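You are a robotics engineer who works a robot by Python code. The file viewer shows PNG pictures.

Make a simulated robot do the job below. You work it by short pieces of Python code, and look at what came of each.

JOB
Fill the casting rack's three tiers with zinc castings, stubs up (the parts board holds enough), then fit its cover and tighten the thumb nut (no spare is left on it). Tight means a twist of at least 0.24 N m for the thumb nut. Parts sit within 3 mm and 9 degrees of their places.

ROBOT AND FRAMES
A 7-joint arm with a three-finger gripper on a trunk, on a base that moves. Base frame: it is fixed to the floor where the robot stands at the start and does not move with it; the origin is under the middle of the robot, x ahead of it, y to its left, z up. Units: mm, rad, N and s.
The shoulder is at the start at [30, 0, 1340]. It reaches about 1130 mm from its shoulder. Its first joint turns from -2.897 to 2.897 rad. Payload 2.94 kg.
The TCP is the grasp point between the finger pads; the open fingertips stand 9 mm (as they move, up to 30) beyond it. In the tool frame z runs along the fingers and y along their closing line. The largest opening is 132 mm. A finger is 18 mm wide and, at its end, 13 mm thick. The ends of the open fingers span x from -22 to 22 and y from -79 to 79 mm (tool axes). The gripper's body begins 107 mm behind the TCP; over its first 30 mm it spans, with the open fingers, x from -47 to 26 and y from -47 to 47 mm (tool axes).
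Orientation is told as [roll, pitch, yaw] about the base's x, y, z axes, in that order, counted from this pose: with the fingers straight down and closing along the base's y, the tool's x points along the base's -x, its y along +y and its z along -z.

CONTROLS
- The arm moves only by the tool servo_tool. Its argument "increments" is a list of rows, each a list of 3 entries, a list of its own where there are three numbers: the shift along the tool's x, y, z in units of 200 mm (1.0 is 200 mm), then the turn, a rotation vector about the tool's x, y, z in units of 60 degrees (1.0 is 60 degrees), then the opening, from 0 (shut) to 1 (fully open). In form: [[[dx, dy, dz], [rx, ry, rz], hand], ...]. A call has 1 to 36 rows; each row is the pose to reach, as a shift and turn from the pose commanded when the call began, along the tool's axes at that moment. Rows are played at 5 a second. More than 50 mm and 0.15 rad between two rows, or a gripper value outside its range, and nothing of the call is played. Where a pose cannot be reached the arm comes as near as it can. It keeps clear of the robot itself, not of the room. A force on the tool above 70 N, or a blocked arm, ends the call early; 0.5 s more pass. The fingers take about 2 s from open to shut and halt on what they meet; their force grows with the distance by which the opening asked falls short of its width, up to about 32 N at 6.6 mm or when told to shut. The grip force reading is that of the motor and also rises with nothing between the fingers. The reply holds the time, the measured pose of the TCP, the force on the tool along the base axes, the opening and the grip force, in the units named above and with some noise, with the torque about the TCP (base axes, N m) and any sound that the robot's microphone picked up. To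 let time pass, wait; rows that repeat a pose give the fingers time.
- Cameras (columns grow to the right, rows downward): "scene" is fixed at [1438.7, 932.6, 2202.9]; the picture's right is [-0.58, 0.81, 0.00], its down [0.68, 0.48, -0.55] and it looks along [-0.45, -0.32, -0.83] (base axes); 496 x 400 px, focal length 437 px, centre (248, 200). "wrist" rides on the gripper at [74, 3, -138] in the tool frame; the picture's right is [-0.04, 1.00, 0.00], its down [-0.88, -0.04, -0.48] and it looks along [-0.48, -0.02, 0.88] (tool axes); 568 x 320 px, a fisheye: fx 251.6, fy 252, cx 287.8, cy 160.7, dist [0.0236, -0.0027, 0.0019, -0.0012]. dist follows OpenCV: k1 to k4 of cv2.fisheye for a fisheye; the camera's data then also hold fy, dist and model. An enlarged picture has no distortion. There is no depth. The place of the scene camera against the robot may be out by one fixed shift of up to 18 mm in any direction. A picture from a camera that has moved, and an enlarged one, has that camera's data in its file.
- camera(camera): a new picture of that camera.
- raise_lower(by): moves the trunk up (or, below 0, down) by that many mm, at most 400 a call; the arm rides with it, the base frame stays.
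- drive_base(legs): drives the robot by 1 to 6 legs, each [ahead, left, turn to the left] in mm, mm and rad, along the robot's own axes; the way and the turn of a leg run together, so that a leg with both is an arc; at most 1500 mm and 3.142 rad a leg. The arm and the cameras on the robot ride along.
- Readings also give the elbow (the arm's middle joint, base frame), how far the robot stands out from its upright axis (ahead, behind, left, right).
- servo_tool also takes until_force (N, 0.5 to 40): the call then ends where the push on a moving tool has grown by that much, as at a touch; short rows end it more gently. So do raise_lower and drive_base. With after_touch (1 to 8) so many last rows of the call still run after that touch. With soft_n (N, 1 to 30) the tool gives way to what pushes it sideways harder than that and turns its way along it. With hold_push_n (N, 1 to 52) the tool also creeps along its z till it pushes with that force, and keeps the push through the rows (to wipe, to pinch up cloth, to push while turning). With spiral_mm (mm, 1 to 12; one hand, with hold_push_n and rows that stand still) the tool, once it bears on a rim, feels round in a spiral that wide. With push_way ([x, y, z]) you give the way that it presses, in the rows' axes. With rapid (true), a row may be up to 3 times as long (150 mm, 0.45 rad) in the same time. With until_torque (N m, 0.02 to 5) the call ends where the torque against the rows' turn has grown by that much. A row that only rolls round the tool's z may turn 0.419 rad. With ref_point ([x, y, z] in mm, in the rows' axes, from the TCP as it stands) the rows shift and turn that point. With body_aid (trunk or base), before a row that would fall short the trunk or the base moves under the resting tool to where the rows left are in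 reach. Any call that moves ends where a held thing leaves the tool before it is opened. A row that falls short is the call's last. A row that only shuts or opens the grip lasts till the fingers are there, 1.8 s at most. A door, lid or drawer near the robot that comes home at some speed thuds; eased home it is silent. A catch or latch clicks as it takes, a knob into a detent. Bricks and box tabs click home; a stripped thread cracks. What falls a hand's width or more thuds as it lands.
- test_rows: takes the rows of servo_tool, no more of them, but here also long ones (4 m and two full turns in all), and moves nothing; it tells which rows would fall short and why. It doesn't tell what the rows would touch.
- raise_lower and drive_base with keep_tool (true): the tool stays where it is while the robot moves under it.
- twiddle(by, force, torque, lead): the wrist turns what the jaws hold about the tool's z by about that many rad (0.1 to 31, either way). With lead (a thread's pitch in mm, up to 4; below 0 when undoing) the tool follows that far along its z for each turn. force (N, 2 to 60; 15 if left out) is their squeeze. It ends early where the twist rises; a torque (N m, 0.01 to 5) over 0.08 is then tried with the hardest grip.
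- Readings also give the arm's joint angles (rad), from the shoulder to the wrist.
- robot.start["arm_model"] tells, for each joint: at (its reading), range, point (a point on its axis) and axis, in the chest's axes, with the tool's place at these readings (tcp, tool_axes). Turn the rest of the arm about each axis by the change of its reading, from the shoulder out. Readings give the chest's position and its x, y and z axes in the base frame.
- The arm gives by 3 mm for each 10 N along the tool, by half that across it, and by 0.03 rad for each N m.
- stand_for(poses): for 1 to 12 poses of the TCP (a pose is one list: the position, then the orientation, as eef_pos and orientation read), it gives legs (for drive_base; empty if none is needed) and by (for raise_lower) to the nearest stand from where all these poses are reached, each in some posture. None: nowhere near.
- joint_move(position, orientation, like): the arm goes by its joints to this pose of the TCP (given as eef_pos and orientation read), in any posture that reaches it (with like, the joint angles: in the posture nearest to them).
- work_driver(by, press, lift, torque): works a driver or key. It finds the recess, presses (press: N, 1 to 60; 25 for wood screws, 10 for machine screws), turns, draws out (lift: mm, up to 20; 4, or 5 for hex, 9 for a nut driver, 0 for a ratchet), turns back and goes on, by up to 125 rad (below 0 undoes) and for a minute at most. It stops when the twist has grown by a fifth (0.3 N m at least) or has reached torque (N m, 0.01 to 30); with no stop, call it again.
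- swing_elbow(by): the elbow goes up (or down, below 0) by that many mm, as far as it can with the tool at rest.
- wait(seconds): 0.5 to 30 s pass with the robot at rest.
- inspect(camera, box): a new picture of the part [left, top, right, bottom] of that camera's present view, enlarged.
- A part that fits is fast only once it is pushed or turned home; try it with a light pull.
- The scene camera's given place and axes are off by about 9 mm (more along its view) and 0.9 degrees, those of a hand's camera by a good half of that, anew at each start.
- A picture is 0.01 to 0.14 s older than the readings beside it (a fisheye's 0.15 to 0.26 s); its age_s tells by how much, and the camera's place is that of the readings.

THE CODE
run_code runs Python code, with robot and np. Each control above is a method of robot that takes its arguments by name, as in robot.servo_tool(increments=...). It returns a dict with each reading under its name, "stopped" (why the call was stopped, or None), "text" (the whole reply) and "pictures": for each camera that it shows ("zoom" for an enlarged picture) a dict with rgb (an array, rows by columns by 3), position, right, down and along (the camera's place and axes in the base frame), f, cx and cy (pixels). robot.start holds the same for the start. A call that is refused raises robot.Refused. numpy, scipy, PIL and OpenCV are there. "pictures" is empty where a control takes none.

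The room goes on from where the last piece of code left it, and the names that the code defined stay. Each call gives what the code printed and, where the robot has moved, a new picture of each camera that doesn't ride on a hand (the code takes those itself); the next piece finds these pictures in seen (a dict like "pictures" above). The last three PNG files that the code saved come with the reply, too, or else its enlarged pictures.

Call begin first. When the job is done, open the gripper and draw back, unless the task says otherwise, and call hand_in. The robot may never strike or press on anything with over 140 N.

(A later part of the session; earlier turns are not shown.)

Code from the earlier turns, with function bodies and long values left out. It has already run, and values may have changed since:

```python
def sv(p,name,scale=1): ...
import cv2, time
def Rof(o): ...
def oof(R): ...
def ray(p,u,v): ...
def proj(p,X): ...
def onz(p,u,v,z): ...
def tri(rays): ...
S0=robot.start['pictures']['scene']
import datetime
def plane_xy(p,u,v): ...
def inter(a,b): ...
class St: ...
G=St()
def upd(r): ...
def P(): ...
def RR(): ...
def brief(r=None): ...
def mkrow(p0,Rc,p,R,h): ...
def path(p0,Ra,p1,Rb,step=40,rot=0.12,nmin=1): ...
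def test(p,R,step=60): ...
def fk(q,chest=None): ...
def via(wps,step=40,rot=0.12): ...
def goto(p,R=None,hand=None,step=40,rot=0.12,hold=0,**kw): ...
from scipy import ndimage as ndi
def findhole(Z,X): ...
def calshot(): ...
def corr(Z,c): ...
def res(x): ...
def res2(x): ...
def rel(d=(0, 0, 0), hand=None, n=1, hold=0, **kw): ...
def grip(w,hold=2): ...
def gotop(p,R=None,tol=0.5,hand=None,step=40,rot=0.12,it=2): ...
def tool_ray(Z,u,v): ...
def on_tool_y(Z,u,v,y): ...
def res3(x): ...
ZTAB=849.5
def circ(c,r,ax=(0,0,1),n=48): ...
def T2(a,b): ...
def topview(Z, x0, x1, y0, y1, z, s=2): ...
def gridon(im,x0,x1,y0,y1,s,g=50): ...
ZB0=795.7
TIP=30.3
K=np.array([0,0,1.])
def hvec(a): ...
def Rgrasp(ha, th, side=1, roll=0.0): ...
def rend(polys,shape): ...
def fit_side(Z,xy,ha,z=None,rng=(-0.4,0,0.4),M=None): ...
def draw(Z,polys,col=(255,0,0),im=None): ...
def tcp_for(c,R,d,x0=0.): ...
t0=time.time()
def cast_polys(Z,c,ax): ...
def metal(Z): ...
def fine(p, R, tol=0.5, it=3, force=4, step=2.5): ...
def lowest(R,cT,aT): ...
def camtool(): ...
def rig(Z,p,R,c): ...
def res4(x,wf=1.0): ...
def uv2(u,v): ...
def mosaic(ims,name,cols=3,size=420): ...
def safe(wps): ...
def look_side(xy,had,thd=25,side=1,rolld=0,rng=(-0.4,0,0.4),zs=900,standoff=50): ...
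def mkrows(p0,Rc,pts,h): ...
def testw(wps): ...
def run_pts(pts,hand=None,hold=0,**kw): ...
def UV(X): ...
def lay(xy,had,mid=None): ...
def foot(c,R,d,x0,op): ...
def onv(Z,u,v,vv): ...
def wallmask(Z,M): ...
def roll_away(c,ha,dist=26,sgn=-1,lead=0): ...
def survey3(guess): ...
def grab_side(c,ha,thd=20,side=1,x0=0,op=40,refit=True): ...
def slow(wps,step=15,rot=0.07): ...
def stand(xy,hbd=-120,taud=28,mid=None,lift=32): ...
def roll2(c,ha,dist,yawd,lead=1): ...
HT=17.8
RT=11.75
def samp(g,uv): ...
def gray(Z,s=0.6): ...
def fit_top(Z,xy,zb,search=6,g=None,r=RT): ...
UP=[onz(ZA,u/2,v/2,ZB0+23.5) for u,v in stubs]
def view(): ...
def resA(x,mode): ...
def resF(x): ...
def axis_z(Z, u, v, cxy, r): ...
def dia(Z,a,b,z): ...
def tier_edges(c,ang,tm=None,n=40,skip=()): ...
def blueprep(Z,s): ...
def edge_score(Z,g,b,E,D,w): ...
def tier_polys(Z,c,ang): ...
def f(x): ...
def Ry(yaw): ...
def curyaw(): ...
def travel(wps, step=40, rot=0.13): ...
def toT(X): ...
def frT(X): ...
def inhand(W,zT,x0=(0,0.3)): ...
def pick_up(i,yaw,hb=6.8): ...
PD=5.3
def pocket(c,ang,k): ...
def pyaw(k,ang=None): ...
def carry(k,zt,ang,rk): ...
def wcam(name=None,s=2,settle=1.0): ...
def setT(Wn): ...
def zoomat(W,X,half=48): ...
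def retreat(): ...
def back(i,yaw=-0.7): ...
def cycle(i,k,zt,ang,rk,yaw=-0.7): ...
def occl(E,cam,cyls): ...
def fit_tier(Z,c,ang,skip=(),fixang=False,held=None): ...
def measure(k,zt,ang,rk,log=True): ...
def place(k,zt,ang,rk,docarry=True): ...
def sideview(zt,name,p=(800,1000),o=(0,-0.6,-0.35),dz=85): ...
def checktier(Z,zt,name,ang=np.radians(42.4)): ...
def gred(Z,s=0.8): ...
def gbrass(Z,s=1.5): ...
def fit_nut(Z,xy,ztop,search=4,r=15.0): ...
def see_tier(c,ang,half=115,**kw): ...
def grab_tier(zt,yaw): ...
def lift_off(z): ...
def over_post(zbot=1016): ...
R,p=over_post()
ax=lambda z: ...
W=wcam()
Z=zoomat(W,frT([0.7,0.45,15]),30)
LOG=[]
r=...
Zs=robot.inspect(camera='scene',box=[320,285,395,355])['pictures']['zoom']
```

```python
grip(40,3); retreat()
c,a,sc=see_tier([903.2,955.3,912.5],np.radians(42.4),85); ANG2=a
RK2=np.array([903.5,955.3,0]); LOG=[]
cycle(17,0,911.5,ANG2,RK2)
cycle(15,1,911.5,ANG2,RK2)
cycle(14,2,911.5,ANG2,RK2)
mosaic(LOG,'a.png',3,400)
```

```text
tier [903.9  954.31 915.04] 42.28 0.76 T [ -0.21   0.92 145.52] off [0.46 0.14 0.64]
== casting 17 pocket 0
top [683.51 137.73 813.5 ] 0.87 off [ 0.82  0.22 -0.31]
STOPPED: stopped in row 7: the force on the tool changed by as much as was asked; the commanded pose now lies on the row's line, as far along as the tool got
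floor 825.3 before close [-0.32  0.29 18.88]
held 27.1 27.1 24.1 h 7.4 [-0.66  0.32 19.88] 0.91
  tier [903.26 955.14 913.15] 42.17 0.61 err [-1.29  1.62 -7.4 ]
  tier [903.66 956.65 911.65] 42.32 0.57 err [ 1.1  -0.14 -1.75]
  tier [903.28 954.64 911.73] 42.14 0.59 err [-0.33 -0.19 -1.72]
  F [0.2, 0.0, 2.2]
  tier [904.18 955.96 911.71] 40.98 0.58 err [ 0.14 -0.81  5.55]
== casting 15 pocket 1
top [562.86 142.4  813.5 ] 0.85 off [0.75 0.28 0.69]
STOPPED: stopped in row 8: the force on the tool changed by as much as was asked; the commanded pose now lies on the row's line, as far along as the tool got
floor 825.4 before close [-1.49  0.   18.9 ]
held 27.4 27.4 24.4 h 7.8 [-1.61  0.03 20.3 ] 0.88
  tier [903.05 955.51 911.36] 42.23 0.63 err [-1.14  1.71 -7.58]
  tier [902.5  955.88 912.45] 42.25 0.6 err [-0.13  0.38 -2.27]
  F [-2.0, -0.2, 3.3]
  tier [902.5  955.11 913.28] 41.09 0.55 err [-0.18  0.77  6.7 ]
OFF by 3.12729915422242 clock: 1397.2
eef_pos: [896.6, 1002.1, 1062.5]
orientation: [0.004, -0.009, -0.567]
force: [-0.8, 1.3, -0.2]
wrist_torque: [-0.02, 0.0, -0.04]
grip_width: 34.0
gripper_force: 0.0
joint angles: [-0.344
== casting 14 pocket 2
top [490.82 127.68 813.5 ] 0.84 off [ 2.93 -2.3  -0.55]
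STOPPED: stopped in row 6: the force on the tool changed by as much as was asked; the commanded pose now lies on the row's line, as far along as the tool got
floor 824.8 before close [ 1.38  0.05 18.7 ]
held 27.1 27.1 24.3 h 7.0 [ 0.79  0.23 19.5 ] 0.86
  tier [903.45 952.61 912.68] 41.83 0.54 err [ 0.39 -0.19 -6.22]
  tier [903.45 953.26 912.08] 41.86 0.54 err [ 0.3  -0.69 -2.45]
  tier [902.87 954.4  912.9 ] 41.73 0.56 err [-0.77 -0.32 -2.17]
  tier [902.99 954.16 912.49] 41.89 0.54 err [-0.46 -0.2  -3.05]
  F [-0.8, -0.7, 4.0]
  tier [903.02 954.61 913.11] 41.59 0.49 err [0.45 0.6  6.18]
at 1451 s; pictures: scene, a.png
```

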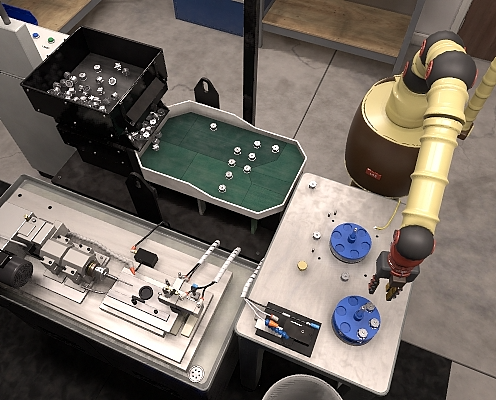

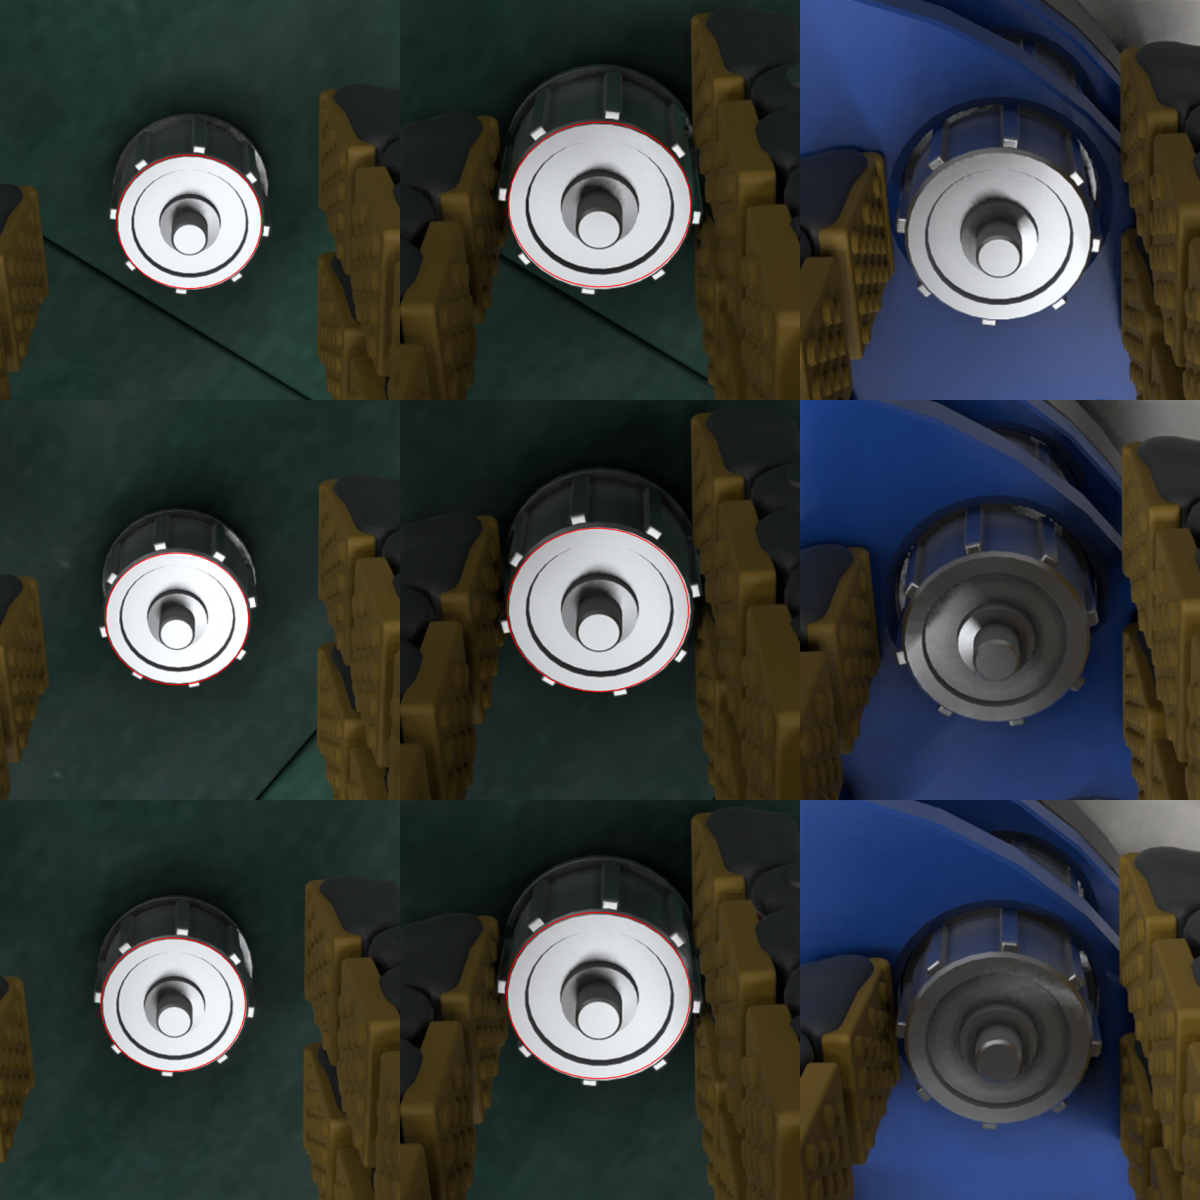

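```python
def measure(k,zt,ang,rk,log=True):
    W=wcam(); c0=np.array([rk[0],rk[1],zt]); pc=pocket(c0,ang,k)
    Z=zoomat(W,0.7*pc+0.3*c0,100); cb=frT(G.cT+[0,0,HT])
    c,a,sc=fit_tier(Z,c0,ang,skip=range(k),held=cb)
    pc=pocket(c,a,k); e=pc-cb
    G.last=draw(Z,tier_polys(Z,c,a)+[proj(Z,circ(frT(G.cT),RT))])
    if log: LOG.append(G.last)
    print('  tier',c,round(np.degrees(a),2),round(sc,2),'err',e)
    return e,sc,c,a
LOG=[]; ANG2=np.radians(41.9); RK2=np.array([903.2,954.8,0])
cycle(16,3,912,ANG2,RK2,yaw=np.radians(-167)); LOG.append(G.last)
cycle(13,4,912,ANG2,RK2); LOG.append(G.last)
mosaic(LOG,'a.png',4,350)
```

```text
== casting 16 pocket 3
top [471.14  69.45 813.5 ] 0.82 off [ 0.07 -0.71  1.68]
Traceback (most recent call last):
  File "code92", line 12, in <module>
    cycle(16,3,912,ANG2,RK2,yaw=np.radians(-167)); LOG.append(G.last)
    ~~~~~^^^^^^^^^^^^^^^^^^^^^^^^^^^^^^^^^^^^^^^^
  File "code77", line 33, in cycle
    back(i,yaw); pick_up(i,yaw,hb=6.5); place(k,zt,ang,rk)
                 ~~~~~~~^^^^^^^^^^^^^^
  File "code71", line 35, in pick_up
    if not r.get('stopped'): raise RuntimeError('no floor')
                             ^^^^^^^^^^^^^^^^^^^^^^^^^^^^^^
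RuntimeError: no floor
at 1469 s; pictures: scene, 1725_zoom.png
```

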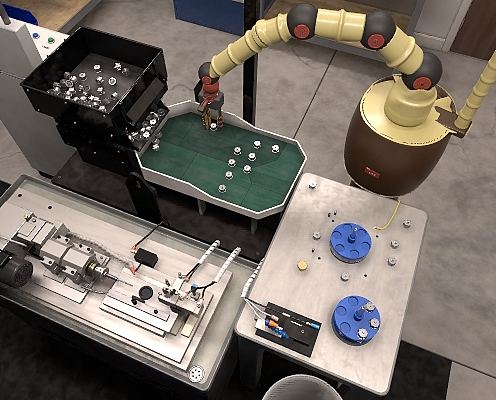

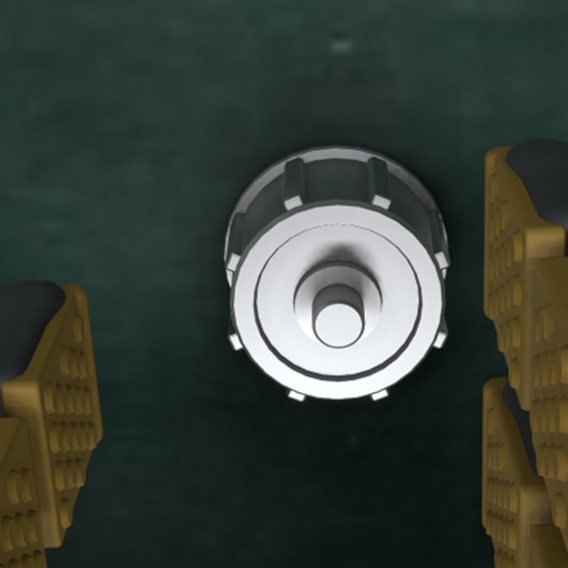

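```python
brief()
def pick_up(i,yaw,hb=6.5,resume=False):
    c=UP[i].copy(); R=Ry(yaw); G.hand=42/132
    if not resume:
        travel([([c[0],c[1],900],yaw),([c[0],c[1],ZB0+TIP+30],yaw)])
    W=wcam(); Z=zoomat(W,c,44); c,sc=fit_top(Z,c,ZB0,8); LOG.append(draw(Z,[proj(Z,circ(c,RT))]))
    print('top',c,round(sc,2),'off',G.off)
    assert sc>0.45
    p=np.array([c[0],c[1],ZB0+TIP])+G.off
    if not resume:
        gotop(p+[0,0,27],R,tol=0.8,it=1)
    if not fine(p+[0,0,3],R,tol=0.8,it=2,force=3,step=3): raise RuntimeError('blocked')
    r=rel([0,0,-11],n=11,until_force=2); zf=P()[2]+0.3*max(0,G.r['force'][2])
    if not r.get('stopped'): raise RuntimeError('no floor')
    rel([0,0,hb],n=3,hold=1); gotop([p[0],p[1],zf+hb],R,tol=0.6,it=2)
    W=wcam(); Z=zoomat(W,c,44); c1,sc=fit_top(Z,c,ZB0+(G.Pt[2]-(P()[2]-zf)-TIP-ZB0),3); e=toT(c1); print('floor',round(zf,1),'before close',e)
    if np.hypot(e[0],e[1])>1.5: rel(G.Rt@[e[0],e[1],0],hold=1)
    grip(31,1); grip(21,3); w=G.r['grip_width']; h=P()[2]-zf
    G.zT=TIP+h-HT
    rel([0,0,5],n=2); upd(robot.wait(seconds=1.0)); W=wcam(); G.cT,sc,im=inhand(W,G.zT); LOG.append(im)
    print('held',w,G.r['grip_width'],G.r['gripper_force'],'h',round(h,1),G.cT,round(sc,2))
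    if not 25<G.r['grip_width']<29 or sc<0.5: raise RuntimeError('grip')
LOG=[]
pick_up(16,np.radians(-167),resume=True); place(3,912,ANG2,RK2); LOG.append(G.last)
cycle(13,4,912,ANG2,RK2); LOG.append(G.last)
mosaic(LOG,'a.png',4,350)
```

```text
t 1468.5 p [470.4, 68.8, 824.3] o [0.005, 0.001, -2.913] F [0.2, -1.4, 0.1] T [0.02, 0.01, -0.01] w 41.9 gf 0.0 q [1.14, 0.934, 0.442, 0.962, 0.0, 0.794, 1.772]
top [472.82  70.53 813.5 ] 0.83 off [-0.82 -2.68  0.5 ]
STOPPED: stopped in row 9: the force on the tool changed by as much as was asked; the commanded pose now lies on the row's line, as far along as the tool got
floor 824.5 before close [-0.91 -1.78 20.2 ]
held 26.9 26.9 24.1 h 8.1 [ 0.17  0.26 20.6 ] 0.89
  tier [905.23 953.92 911.97] 42.29 0.66 err [ 1.13 -0.78 -9.9 ]
  tier [904.55 954.41 911.22] 42.37 0.63 err [ 0.77  0.86 -3.06]
  tier [905.14 953.94 911.52] 42.34 0.6 err [ 0.11 -0.93 -3.08]
  tier [905.19 954.41 910.87] 42.33 0.6 err [ 0.31  0.17 -1.69]
  F [-1.8, -1.0, 3.5]
  tier [904.86 953.09 912.76] 42.42 0.51 err [-0.56 -0.09  6.27]
OFF by 3.283291031876344 clock: 1517.2
eef_pos: [867.7, 920.5, 1065.1]
orientation: [-0.004, 0.002, 1.532]
force: [-0.1, -0.9, -0.8]
wrist_torque: [-0.02, 0.0, 0.0]
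grip_width: 34.2
gripper_force: 0.1
joint angles: [-0.25, 0.
== casting 13 pocket 4
top [704.63 294.2  813.5 ] 0.87 off [ 1.82 -1.15  0.47]
STOPPED: stopped in row 8: the force on the tool changed by as much as was asked; the commanded pose now lies on the row's line, as far along as the tool got
floor 825.0 before close [ 0.26 -1.04 18.35]
held 27.3 27.1 24.8 h 5.7 [ 3.38  0.46 18.14] 0.81
  tier [905.46 954.25 912.8 ] 42.31 0.74 err [-1.64  0.95 -7.79]
STOPPED: stopped in row 3: the force on the tool changed by as much as was asked; the commanded pose now lies on the row's line, as far along as the tool got
  tier [905.68 956.07 911.7 ] 41.0 0.73 err [-2.35  0.91 -6.34]
STOPPED: stopped in row 2: the force on the tool changed by as much as was asked; the commanded pose now lies on the row's line, as far along as the tool got
  tier [905.35 955.56 911.87] 39.98 0.73 err [-2.68  0.87 -6.31]
STOPPED: stopped in row 2: the force on the tool changed by as much as was asked; the commanded pose now lies on the row's line, as far along as the tool got
  tier [906.12 955.22 911.42] 39.91 0.74 err [-2.92  1.47 -4.47]
  tier [904.27 955.15 912.04] 36.1 0.74 err [-2.77  1.37 -3.23]
Traceback (most recent call last):
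  File "code93", line 26, in <module>
    cycle(13,4,912,ANG2,RK2); LOG.append(G.last)
    ~~~~~^^^^^^^^^^^^^^^^^^^
  File "code77", line 33, in cycle
    back(i,yaw); pick_up(i,yaw,hb=6.5); place(k,zt,ang,rk)
                                        ~~~~~^^^^^^^^^^^^^
  File "code81", line 12, in place
    if np.hypot(e[0],e[1])>1.2: LOG.append(G.last); raise RuntimeError('not aligned')
                                                    ^^^^^^^^^^^^^^^^^^^^^^^^^^^^^^^^^
RuntimeError: not aligned
at 1567 s; pictures: scene, 1833_zoom.png, 1837_zoom.png, 1841_zoom.png
```

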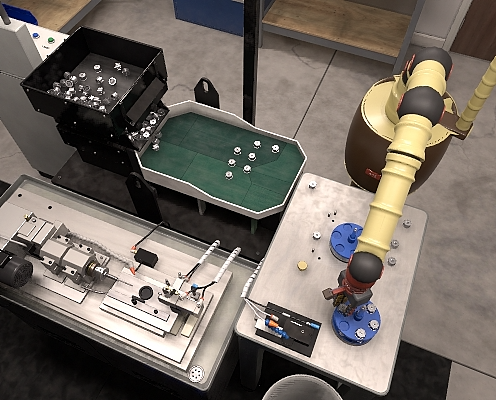

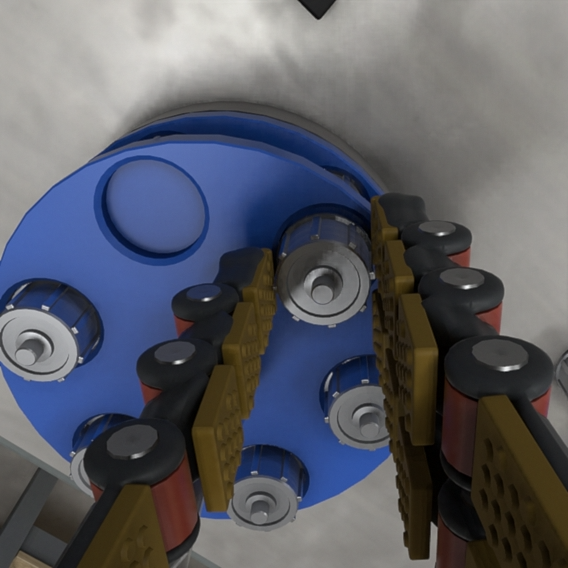

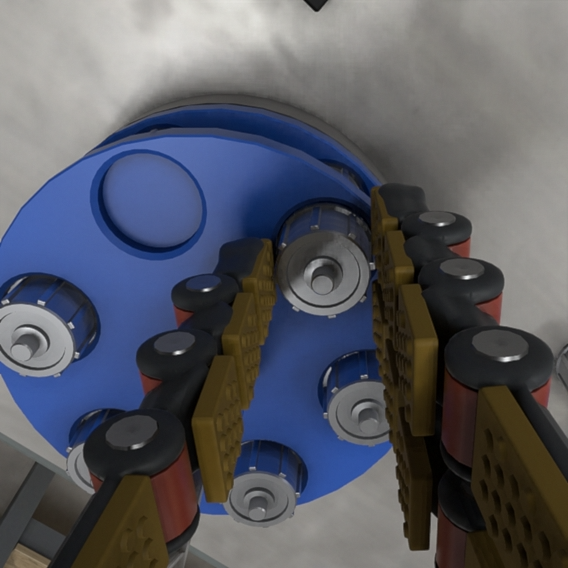

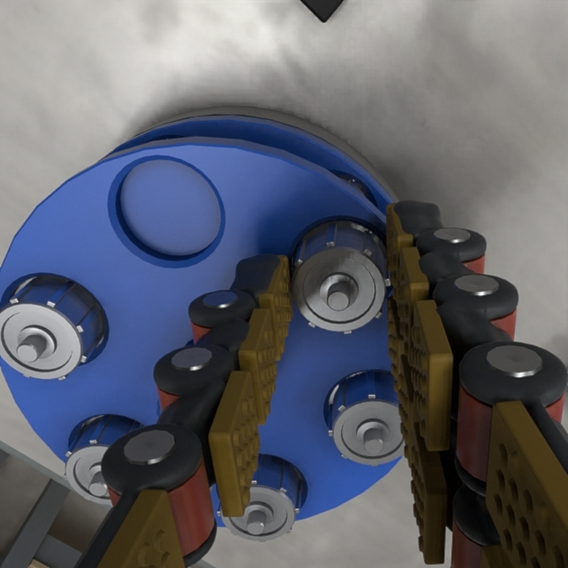

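```python
brief()
L1=LOG; LOG=[L1[-3],L1[-2]]
W=wcam(); Z=zoomat(W,frT([0,0,32]),40); LOG.append(Z['rgb'])
for zT in (18.1,22,25,28):
    print(zT,inhand(W,zT,(3.4-(zT-18.1)*0.47,0.4))[:2])
Zs=robot.inspect(camera='scene',box=[320,285,395,355])['pictures']['zoom']; LOG.append(Zs['rgb'])
mosaic(LOG,'a.png',2,650)
```

```text
t 1567.4 p [908.9, 905.1, 951.8] o [0.003, 0.0, 2.573] F [1.5, -3.9, -0.8] T [-0.15, -0.07, 0.0] w 27.1 gf 24.3 q [-0.218, 0.826, 0.361, 0.958, -0.002, 0.991, -2.356]
18.1 (array([ 2.91,  0.23, 18.1 ]), np.float64(0.49714377522468567))
22 (array([ 1.33,  0.11, 22.  ]), np.float64(0.6416387557983398))
25 (array([-0.32,  0.03, 25.  ]), np.float64(0.6345473527908325))
28 (array([-1.59,  0.13, 28.  ]), np.float64(0.5800108909606934))
at 1568 s; pictures: scene, a.png
```

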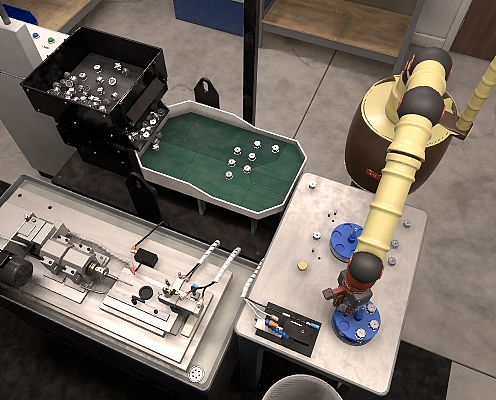

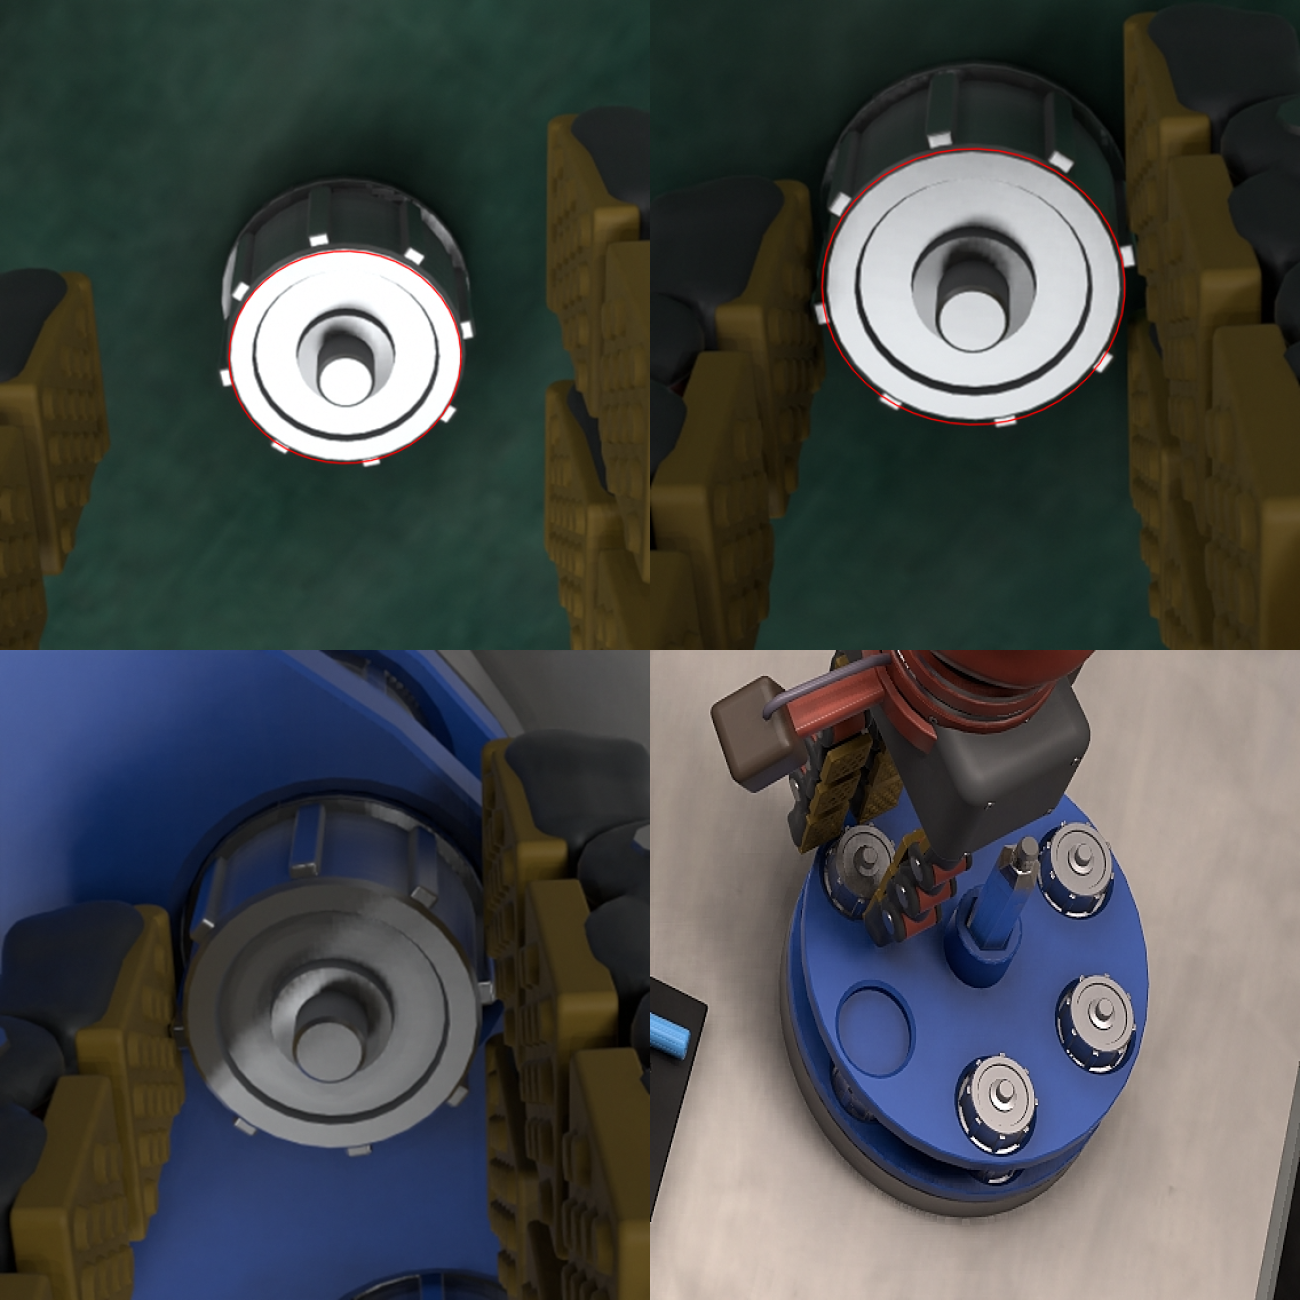

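```python
G.cT=np.array([0.5,0.1,23.5]); LOG=[]
ang=np.radians(36.1)
for j in range(4):
    e,sc,c,a=measure(4,912,ang,RK2,log=False); ang=a
    d=pocket(c,np.radians(42.4),4)-pocket(c,a,4)+e*[1,1,0]
    if abs(np.degrees(a)-42.4)<0.8: break
    rel([d[0],d[1],-0.3],n=5,hold=1,until_force=6); brief()
LOG.append(G.last)
for j in range(2):
    r=rel([e[0]*0.7,e[1]*0.7,e[2]-PD-1.5],n=8,hold=1,until_force=4); print('  F',G.r['force'])
    e,sc,c,a=measure(4,912,ang,RK2,log=False)
    if e[2]>3.6: break
LOG.append(G.last)
mosaic(LOG,'a.png',2,650)
```

```text
tier [904.26 955.28 912.09] 36.17 0.72 err [-0.43 -0.4   2.17]
t 1570.8 p [912.9, 907.2, 950.6] o [0.003, -0.004, 2.575] F [1.0, -4.2, 0.8] T [-0.12, -0.03, 0.01] w 27.1 gf 25.0 q [-0.218, 0.845, 0.351, 0.937, -0.002, 1.007, -2.358]
  tier [905.75 956.5  912.25] 39.83 0.47 err [-1.32  0.16  4.39]
t 1573.2 p [914.8, 906.7, 951.1] o [0.005, -0.003, 2.571] F [0.2, -4.7, 0.7] T [-0.21, -0.01, 0.01] w 27.1 gf 24.3 q [-0.22, 0.85, 0.349, 0.934, -0.002, 1.009, -2.356]
  tier [904.76 955.45 912.93] 42.62 0.68 err [-0.54 -0.53  3.17]
STOPPED: stopped in row 9: the force on the tool changed by as much as was asked; the commanded pose now lies on the row's line, as far along as the tool got
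  F [1.4, -1.1, 2.0]
  tier [904.59 954.8  911.58] 43.11 0.67 err [-0.13 -0.54  4.36]
at 1578 s; pictures: scene, a.png
```

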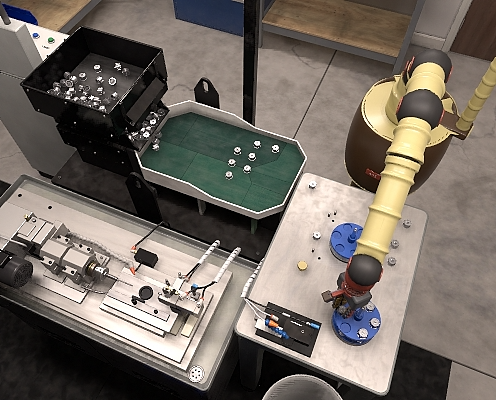

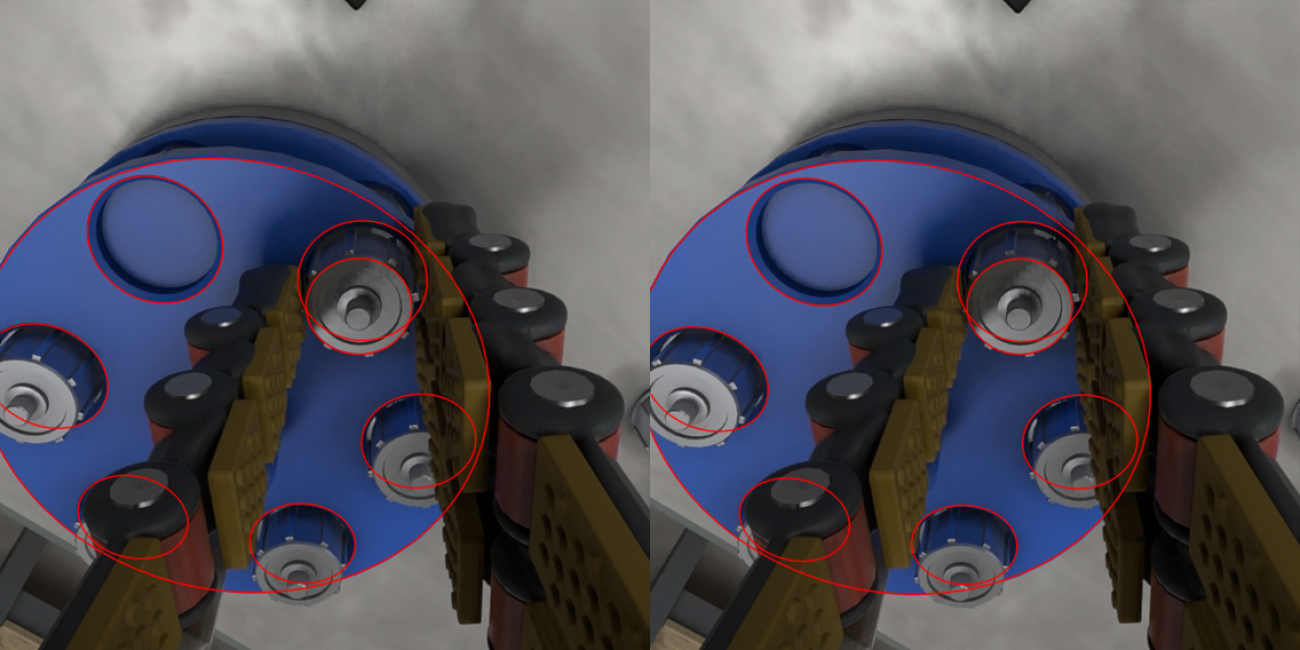

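```python
grip(34,3)
LOG=[]
W=wcam(); Z=zoomat(W,frT(G.cT+[0,0,12]),40); LOG.append(Z['rgb'])
retreat()
def inhand_abs(W,cT):
    c0=frT(cT); Z=zoomat(W,c0,40); g=ndi.gaussian_filter(np.log(Z['rgb'].astype(np.float32)+8),(1.2,1.2,0))
    rings=[(0,RT,48),(-6,2.6,16)]; w=0.3
    I=np.vstack([circ([0,0,-dz],r-w,n=n) for dz,r,n in rings]); O=np.vstack([circ([0,0,-dz],r+w,n=n) for dz,r,n in rings])
    def f(x):
        c=c0+G.Rt@[x[0],x[1],0]; ui,uo=proj(Z,I+c),proj(Z,O+c)
        return -np.tanh(np.maximum(np.abs(samp(g[...,0],ui)-samp(g[...,0],uo)),np.abs(samp(g[...,2],ui)-samp(g[...,2],uo)))/0.25).mean()
    sc,a,b=min([(f((a,b)),a,b) for a in np.arange(-5,5.1,0.25) for b in np.arange(-1.5,1.6,0.25)])
    return np.array([a,b]),-sc,draw(Z,[proj(Z,circ(c0,RT))])
def pick_up(i,yaw,hb=6.5,resume=False):
    c=UP[i].copy(); R=Ry(yaw); G.hand=42/132
    if not resume:
        travel([([c[0],c[1],900],yaw),([c[0],c[1],ZB0+TIP+30],yaw)])
    W=wcam(); Z=zoomat(W,c,44); c,sc=fit_top(Z,c,ZB0,8); LOG.append(draw(Z,[proj(Z,circ(c,RT))]))
    print('top',c,round(sc,2),'off',G.off)
    assert sc>0.45
    p=np.array([c[0],c[1],ZB0+TIP])+G.off
    if not resume:
        gotop(p+[0,0,27],R,tol=0.8,it=1)
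    if not fine(p+[0,0,3],R,tol=0.8,it=2,force=3,step=3): raise RuntimeError('blocked')
    r=rel([0,0,-11],n=11,until_force=2); zf=P()[2]+0.3*max(0,G.r['force'][2])
    if not r.get('stopped'): raise RuntimeError('no floor')
    rel([0,0,hb],n=3,hold=1); gotop([p[0],p[1],zf+hb],R,tol=0.6,it=2)
    W=wcam(); Z=zoomat(W,c,44); c1,sc=fit_top(Z,c,ZB0+(G.Pt[2]-(P()[2]-zf)-TIP-ZB0),3); e=toT(c1); print('floor',round(zf,1),'before close',e)
    if np.hypot(e[0],e[1])>1.2: rel(G.Rt@[e[0],e[1],0],hold=1)
    grip(31,1); grip(0,5); w=G.r['grip_width']; h=P()[2]-zf
    G.zT=TIP+h-HT
    W=wcam(); c0,sc,im=inhand(W,G.zT)
    rel([0,0,6],n=3); upd(robot.wait(seconds=1.0)); W=wcam(); G.cT,sc,im=inhand(W,G.zT); LOG.append(im)
    print('held',w,G.r['grip_width'],G.r['gripper_force'],'h',round(h,1),c0,G.cT,round(sc,2))
    if not 24<G.r['grip_width']<29 or sc<0.5 or np.linalg.norm(c0-G.cT)>0.8: raise RuntimeError('grip')
_carry=carry
def carry(k,zt,ang,rk):
    pc=pocket(np.array([rk[0],rk[1],zt]),ang,k); y=pyaw(k); y0=curyaw(); p=P(); zb=G.cT[2]+HT
    travel([([p[0],p[1],900],y0)],step=20)
    travel([([680,560,1000],y0),([830,790,1062],(y0+y)/2),([pc[0],pc[1],1062],y)],step=32)
    gotop([pc[0],pc[1],1058],Ry(y),tol=1.5,it=1)
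    r=run_pts(via([([pc[0],pc[1],zt+zb+25],Ry(y))],20),None,1,until_force=5)
    if r.get('stopped'): raise RuntimeError('touch on the way down')
    W=wcam(); d,sc,im=inhand_abs(W,G.cT); print('  in-hand shift',d,round(sc,2))
    if np.linalg.norm(d)>1.2: LOG.append(im); raise RuntimeError('slipped')
    gotop([pc[0],pc[1],zt+zb+9],Ry(y),tol=1,it=1)
def place(k,zt,ang,rk,docarry=True):
    if docarry: carry(k,zt,ang,rk)
    if not 24<G.r['grip_width']<29: raise RuntimeError('grip')
    e,sc,c,a=measure(k,zt,ang,rk,log=False)
    if sc<0.35 or np.hypot(e[0],e[1])>6 or abs(a-ang)>0.04: LOG.append(G.last); raise RuntimeError('tier fit')
    for j in range(4):
        r=rel([e[0],e[1],min(e[2]+2.2,1.0)],n=3 if j==0 else 1,hold=1,until_force=3)
        if r.get('stopped'): raise RuntimeError('early touch')
        e,sc,c,a=measure(k,zt,ang,rk,log=False)
        if np.hypot(e[0],e[1])<0.6: break
    if np.hypot(e[0],e[1])>1.2: LOG.append(G.last); raise RuntimeError('not aligned')
    for j in range(2):
        r=rel([e[0]*0.7,e[1]*0.7,e[2]-PD-1.0],n=8,hold=1,until_force=4); print('  F',G.r['force'])
        e,sc,c,a=measure(k,zt,ang,rk,log=False)
        if e[2]>3.4: break
    if e[2]<2.2: LOG.append(G.last); raise RuntimeError('not seated')
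    grip(34,4)
    W=wcam(); Z=zoomat(W,frT(G.cT+[0,0,12]),40); LOG.append(Z['rgb'])
    retreat()
cycle(2,5,912,np.radians(42.8),np.array([904,955,0])); LOG.append(G.last)
mosaic(LOG,'a.png',3,450)
ZS=sideview(912,'b.png'); checktier(ZS,912.5,'b.png',np.radians(42.8))
```

```text
== casting 2 pocket 5
top [416.86 352.03 813.5 ] 0.79 off [ 2.92 -0.32  0.85]
STOPPED: stopped in row 8: the force on the tool changed by as much as was asked; the commanded pose now lies on the row's line, as far along as the tool got
floor 824.7 before close [-2.2   0.14 19.7 ]
held 27.1 27.1 31.7 h 8.0 [ 1.13  0.15 20.51] [ 0.68  0.51 20.51] 0.83
STOPPED: stopped in row 20: the held thing left the tool; the commanded pose is now the measured one
Traceback (most recent call last):
  File "code77", line 33, in cycle
    back(i,yaw); pick_up(i,yaw,hb=6.5); place(k,zt,ang,rk)
                                        ~~~~~^^^^^^^^^^^^^
  File "code96", line 49, in place
    if docarry: carry(k,zt,ang,rk)
                ~~~~~^^^^^^^^^^^^^
  File "code96", line 41, in carry
    travel([([680,560,1000],y0),([830,790,1062],(y0+y)/2),([pc[0],pc[1],1062],y)],step=32)
    ~~~~~~^^^^^^^^^^^^^^^^^^^^^^^^^^^^^^^^^^^^^^^^^^^^^^^^^^^^^^^^^^^^^^^^^^^^^^^^^^^^^^^^
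  File "code71", line 19, in travel
    if r.get('stopped'): raise RuntimeError('stopped')
                         ^^^^^^^^^^^^^^^^^^^^^^^^^^^^^
RuntimeError: stopped
at 1618 s; pictures: scene, 1893_zoom.png, 1899_zoom.png, 1904_zoom.png
```

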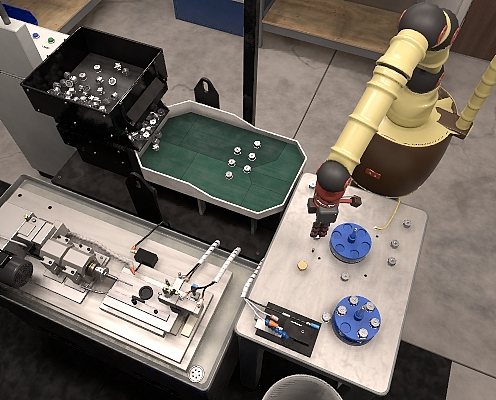

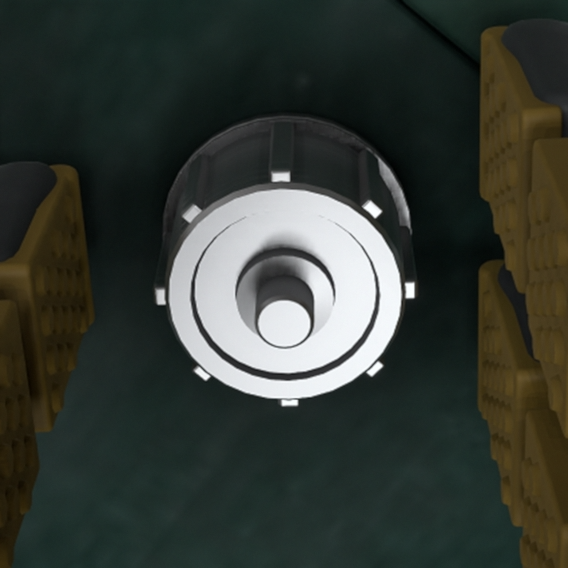

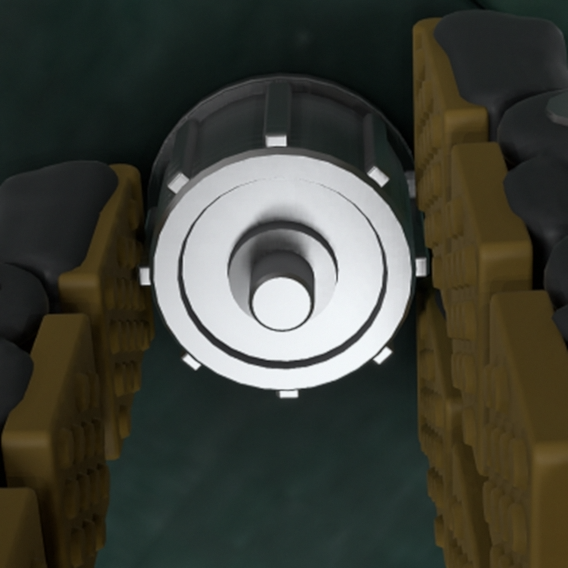

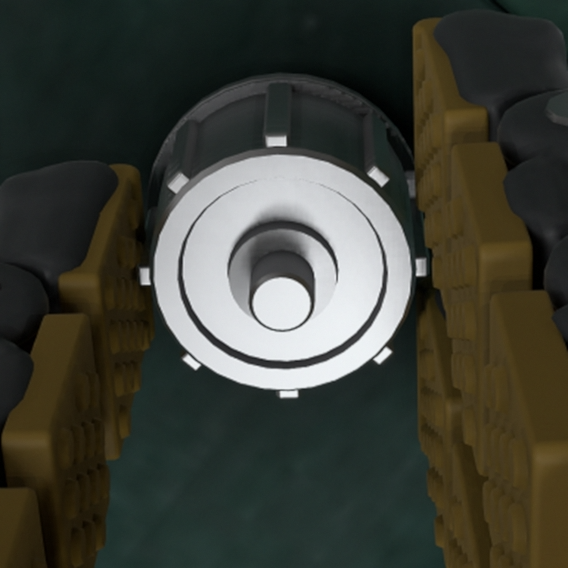

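```python
print(G.r['text'])
upd(robot.wait(seconds=2)); print(G.r['text'][-300:])
r=robot.inspect(camera='scene',box=[230,150,430,311]); sv(r['pictures']['zoom'],'a.png',2.4)
W=wcam('b.png')
```

```text
clock: 1617.4
eef_pos: [790.5, 732.5, 1052.3]
orientation: [0.002, -0.002, -0.913]
force: [-0.1, -0.6, -0.1]
wrist_torque: [0.03, -0.01, -0.02]
grip_width: 0.2
gripper_force: 26.3
joint angles: [0.014, 0.356, 0.483, 1.396, -0.002, 0.899, 0.897]
elbow: [431.8, 736.7, 1547.4]
joints allow a turn about the tool's z of: [2.094, -3.84]
trunk travel left (down, up): [-283.0, 257.0]
robot x, y, heading: [130.1, 744.1, -0.004]
stands out: [711.0, 287.0, 271.0, 270.0]
chest position: [138.0, 743.3, 1218.6]
chest axes: [[1.0, -0.0032, -0.0044], [0.0032, 1.0, 0.0002], [0.0044, -0.0002, 1.0]]
stopped in row 20: the held thing left the tool; the commanded pose is now the measured one
, 0.901, 0.897]
elbow: [435.2, 737.3, 1545.7]
trunk travel left (down, up): [-283.0, 257.0]
robot x, y, heading: [130.2, 744.1, -0.004]
stands out: [712.0, 286.0, 273.0, 270.0]
chest position: [138.6, 743.9, 1217.1]
chest axes: [[1.0, -0.0033, -0.0053], [0.0033, 1.0, -0.0009], [0.0053, 0.0009, 1.0]]
at 1621 s; pictures: scene, a.png, b.png
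```

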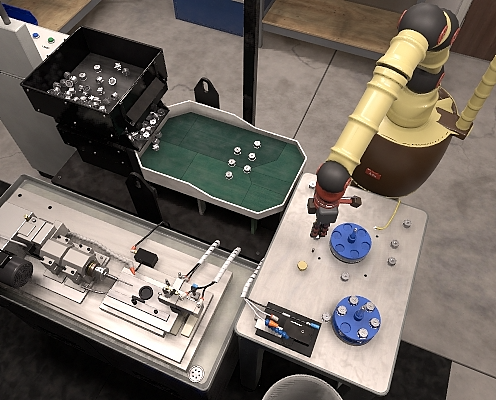

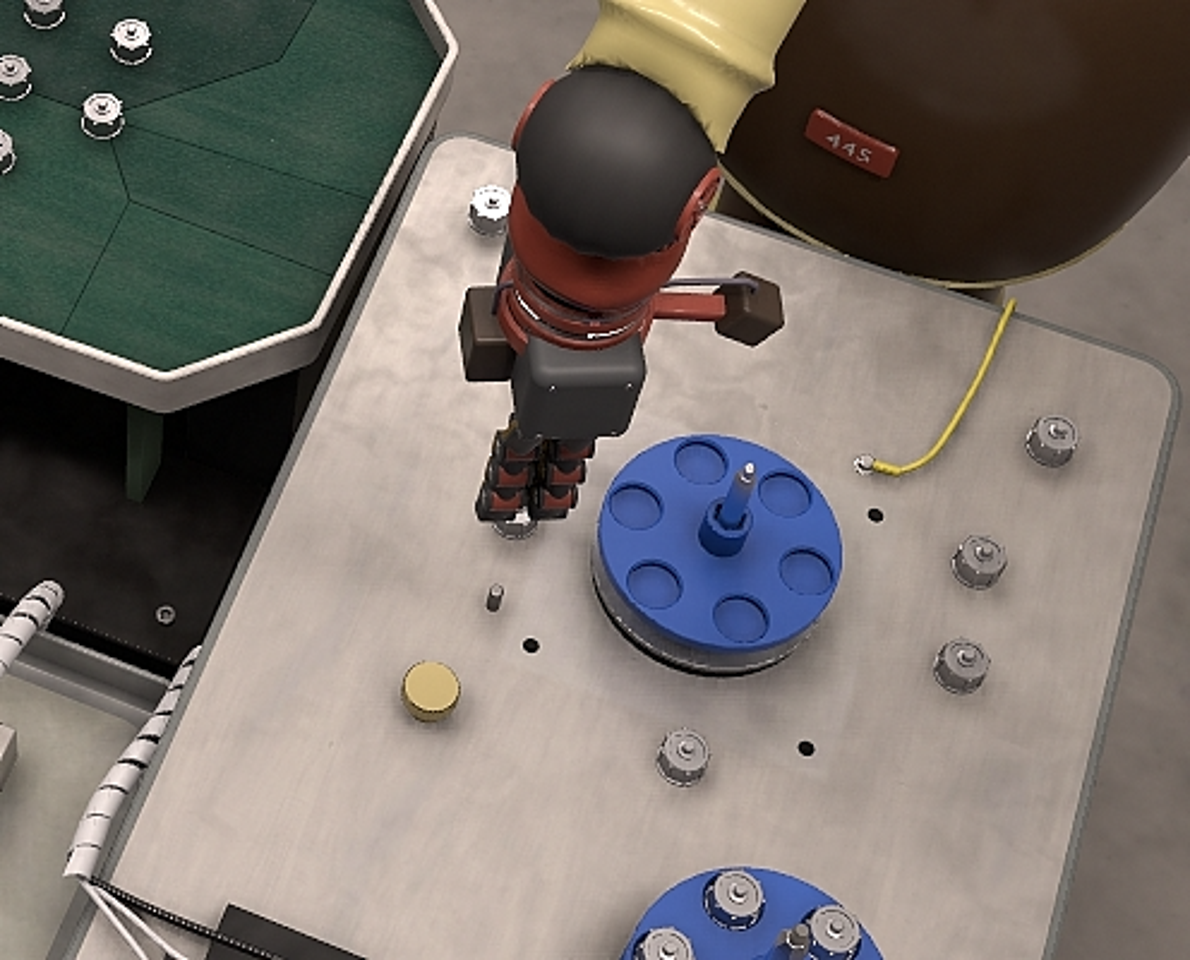

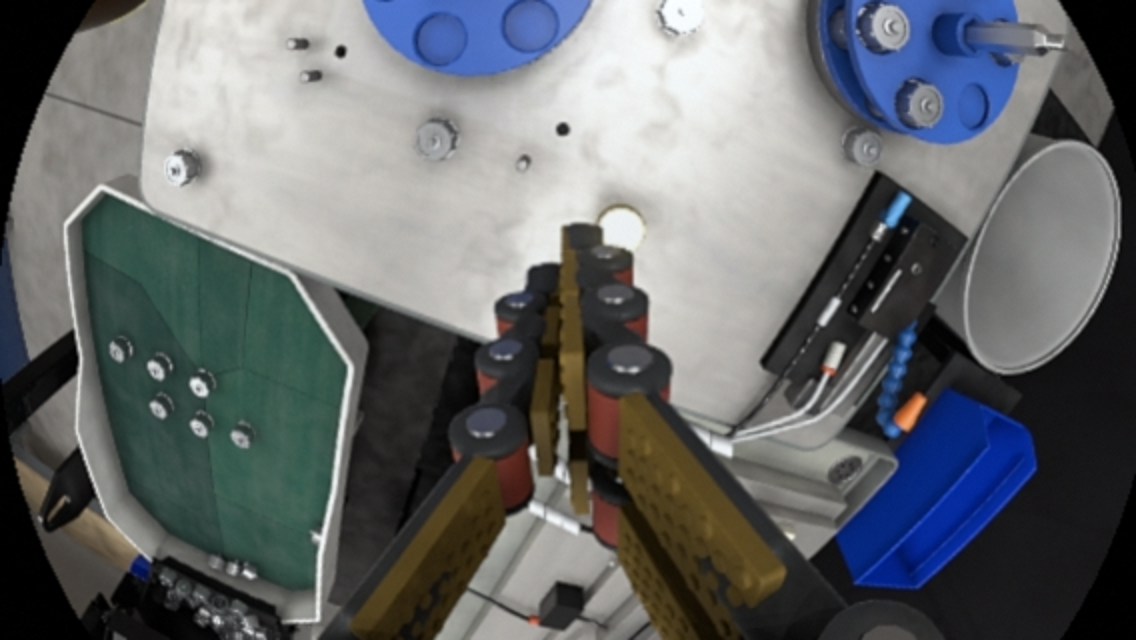

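```python
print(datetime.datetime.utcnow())
G.hand=42/132
travel([([880,830,1060],-0.9)])
W=wcam(); X=onz(seen['scene'] if 'scene' in seen else S0,326.5,316.5,868); print(X)
Z=zoomat(W,X,60); c,sc=fit_top(Z,X,ZTAB,12); print(c,sc); DROP=c
sv(draw(Z,[proj(Z,circ(c,RT))]),'a.png',1.5)
LOG=[]
y0=curyaw(); travel([([680,560,1010],-0.7),([640,380,940],-0.7)])
pick_up(12,-0.7)
travel([(P()+[0,0,30],-0.7),([660,390,868],-0.7),([660,390,838],-0.7)],step=20); brief()
def wiggle(n):
    ev=0
    for j in range(n):
        rows=[]; 
        for t in range(1,37):
            ph=2*np.pi*t/18
            rows.append([[0.12*np.sin(ph),0.12*(1-np.cos(ph)),0.0],[0,0,0.3*np.sin(ph)],G.hand])
        r=upd(robot.servo_tool(increments=rows))
        if r.get('stopped') or r['grip_width']<24: print('lost in call',j); return j
        print(r['grip_width'],end=' ')
    W=wcam(); print(inhand(W,G.zT)[:2],G.cT)
t0=time.time(); s0=G.r['clock']
wiggle(6); print(time.time()-t0,G.r['clock']-s0)
```

```text
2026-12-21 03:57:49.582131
[933.03 872.83 868.  ]
[938.07 875.73 867.3 ] 0.6102343797683716
top [638.58 277.42 813.5 ] 0.85 off [ 0.55 -1.22  1.46]
STOPPED: stopped in row 7: the force on the tool changed by as much as was asked; the commanded pose now lies on the row's line, as far along as the tool got
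floor 824.6 before close [ 0.26 -0.47 17.16]
held 27.4 27.4 31.7 h 5.7 [ 0.19  0.3  18.16] [ 0.19  0.3  18.16] 0.88
STOPPED: stopped in row 10: the held thing left the tool; the commanded pose is now the measured one
Traceback (most recent call last):
  File "code98", line 11, in <module>
    travel([(P()+[0,0,30],-0.7),([660,390,868],-0.7),([660,390,838],-0.7)],step=20); brief()
    ~~~~~~^^^^^^^^^^^^^^^^^^^^^^^^^^^^^^^^^^^^^^^^^^^^^^^^^^^^^^^^^^^^^^^^^^^^^^^^^
  File "code71", line 19, in travel
    if r.get('stopped'): raise RuntimeError('stopped')
                         ^^^^^^^^^^^^^^^^^^^^^^^^^^^^^
RuntimeError: stopped
at 1650 s; pictures: scene, a.png
```

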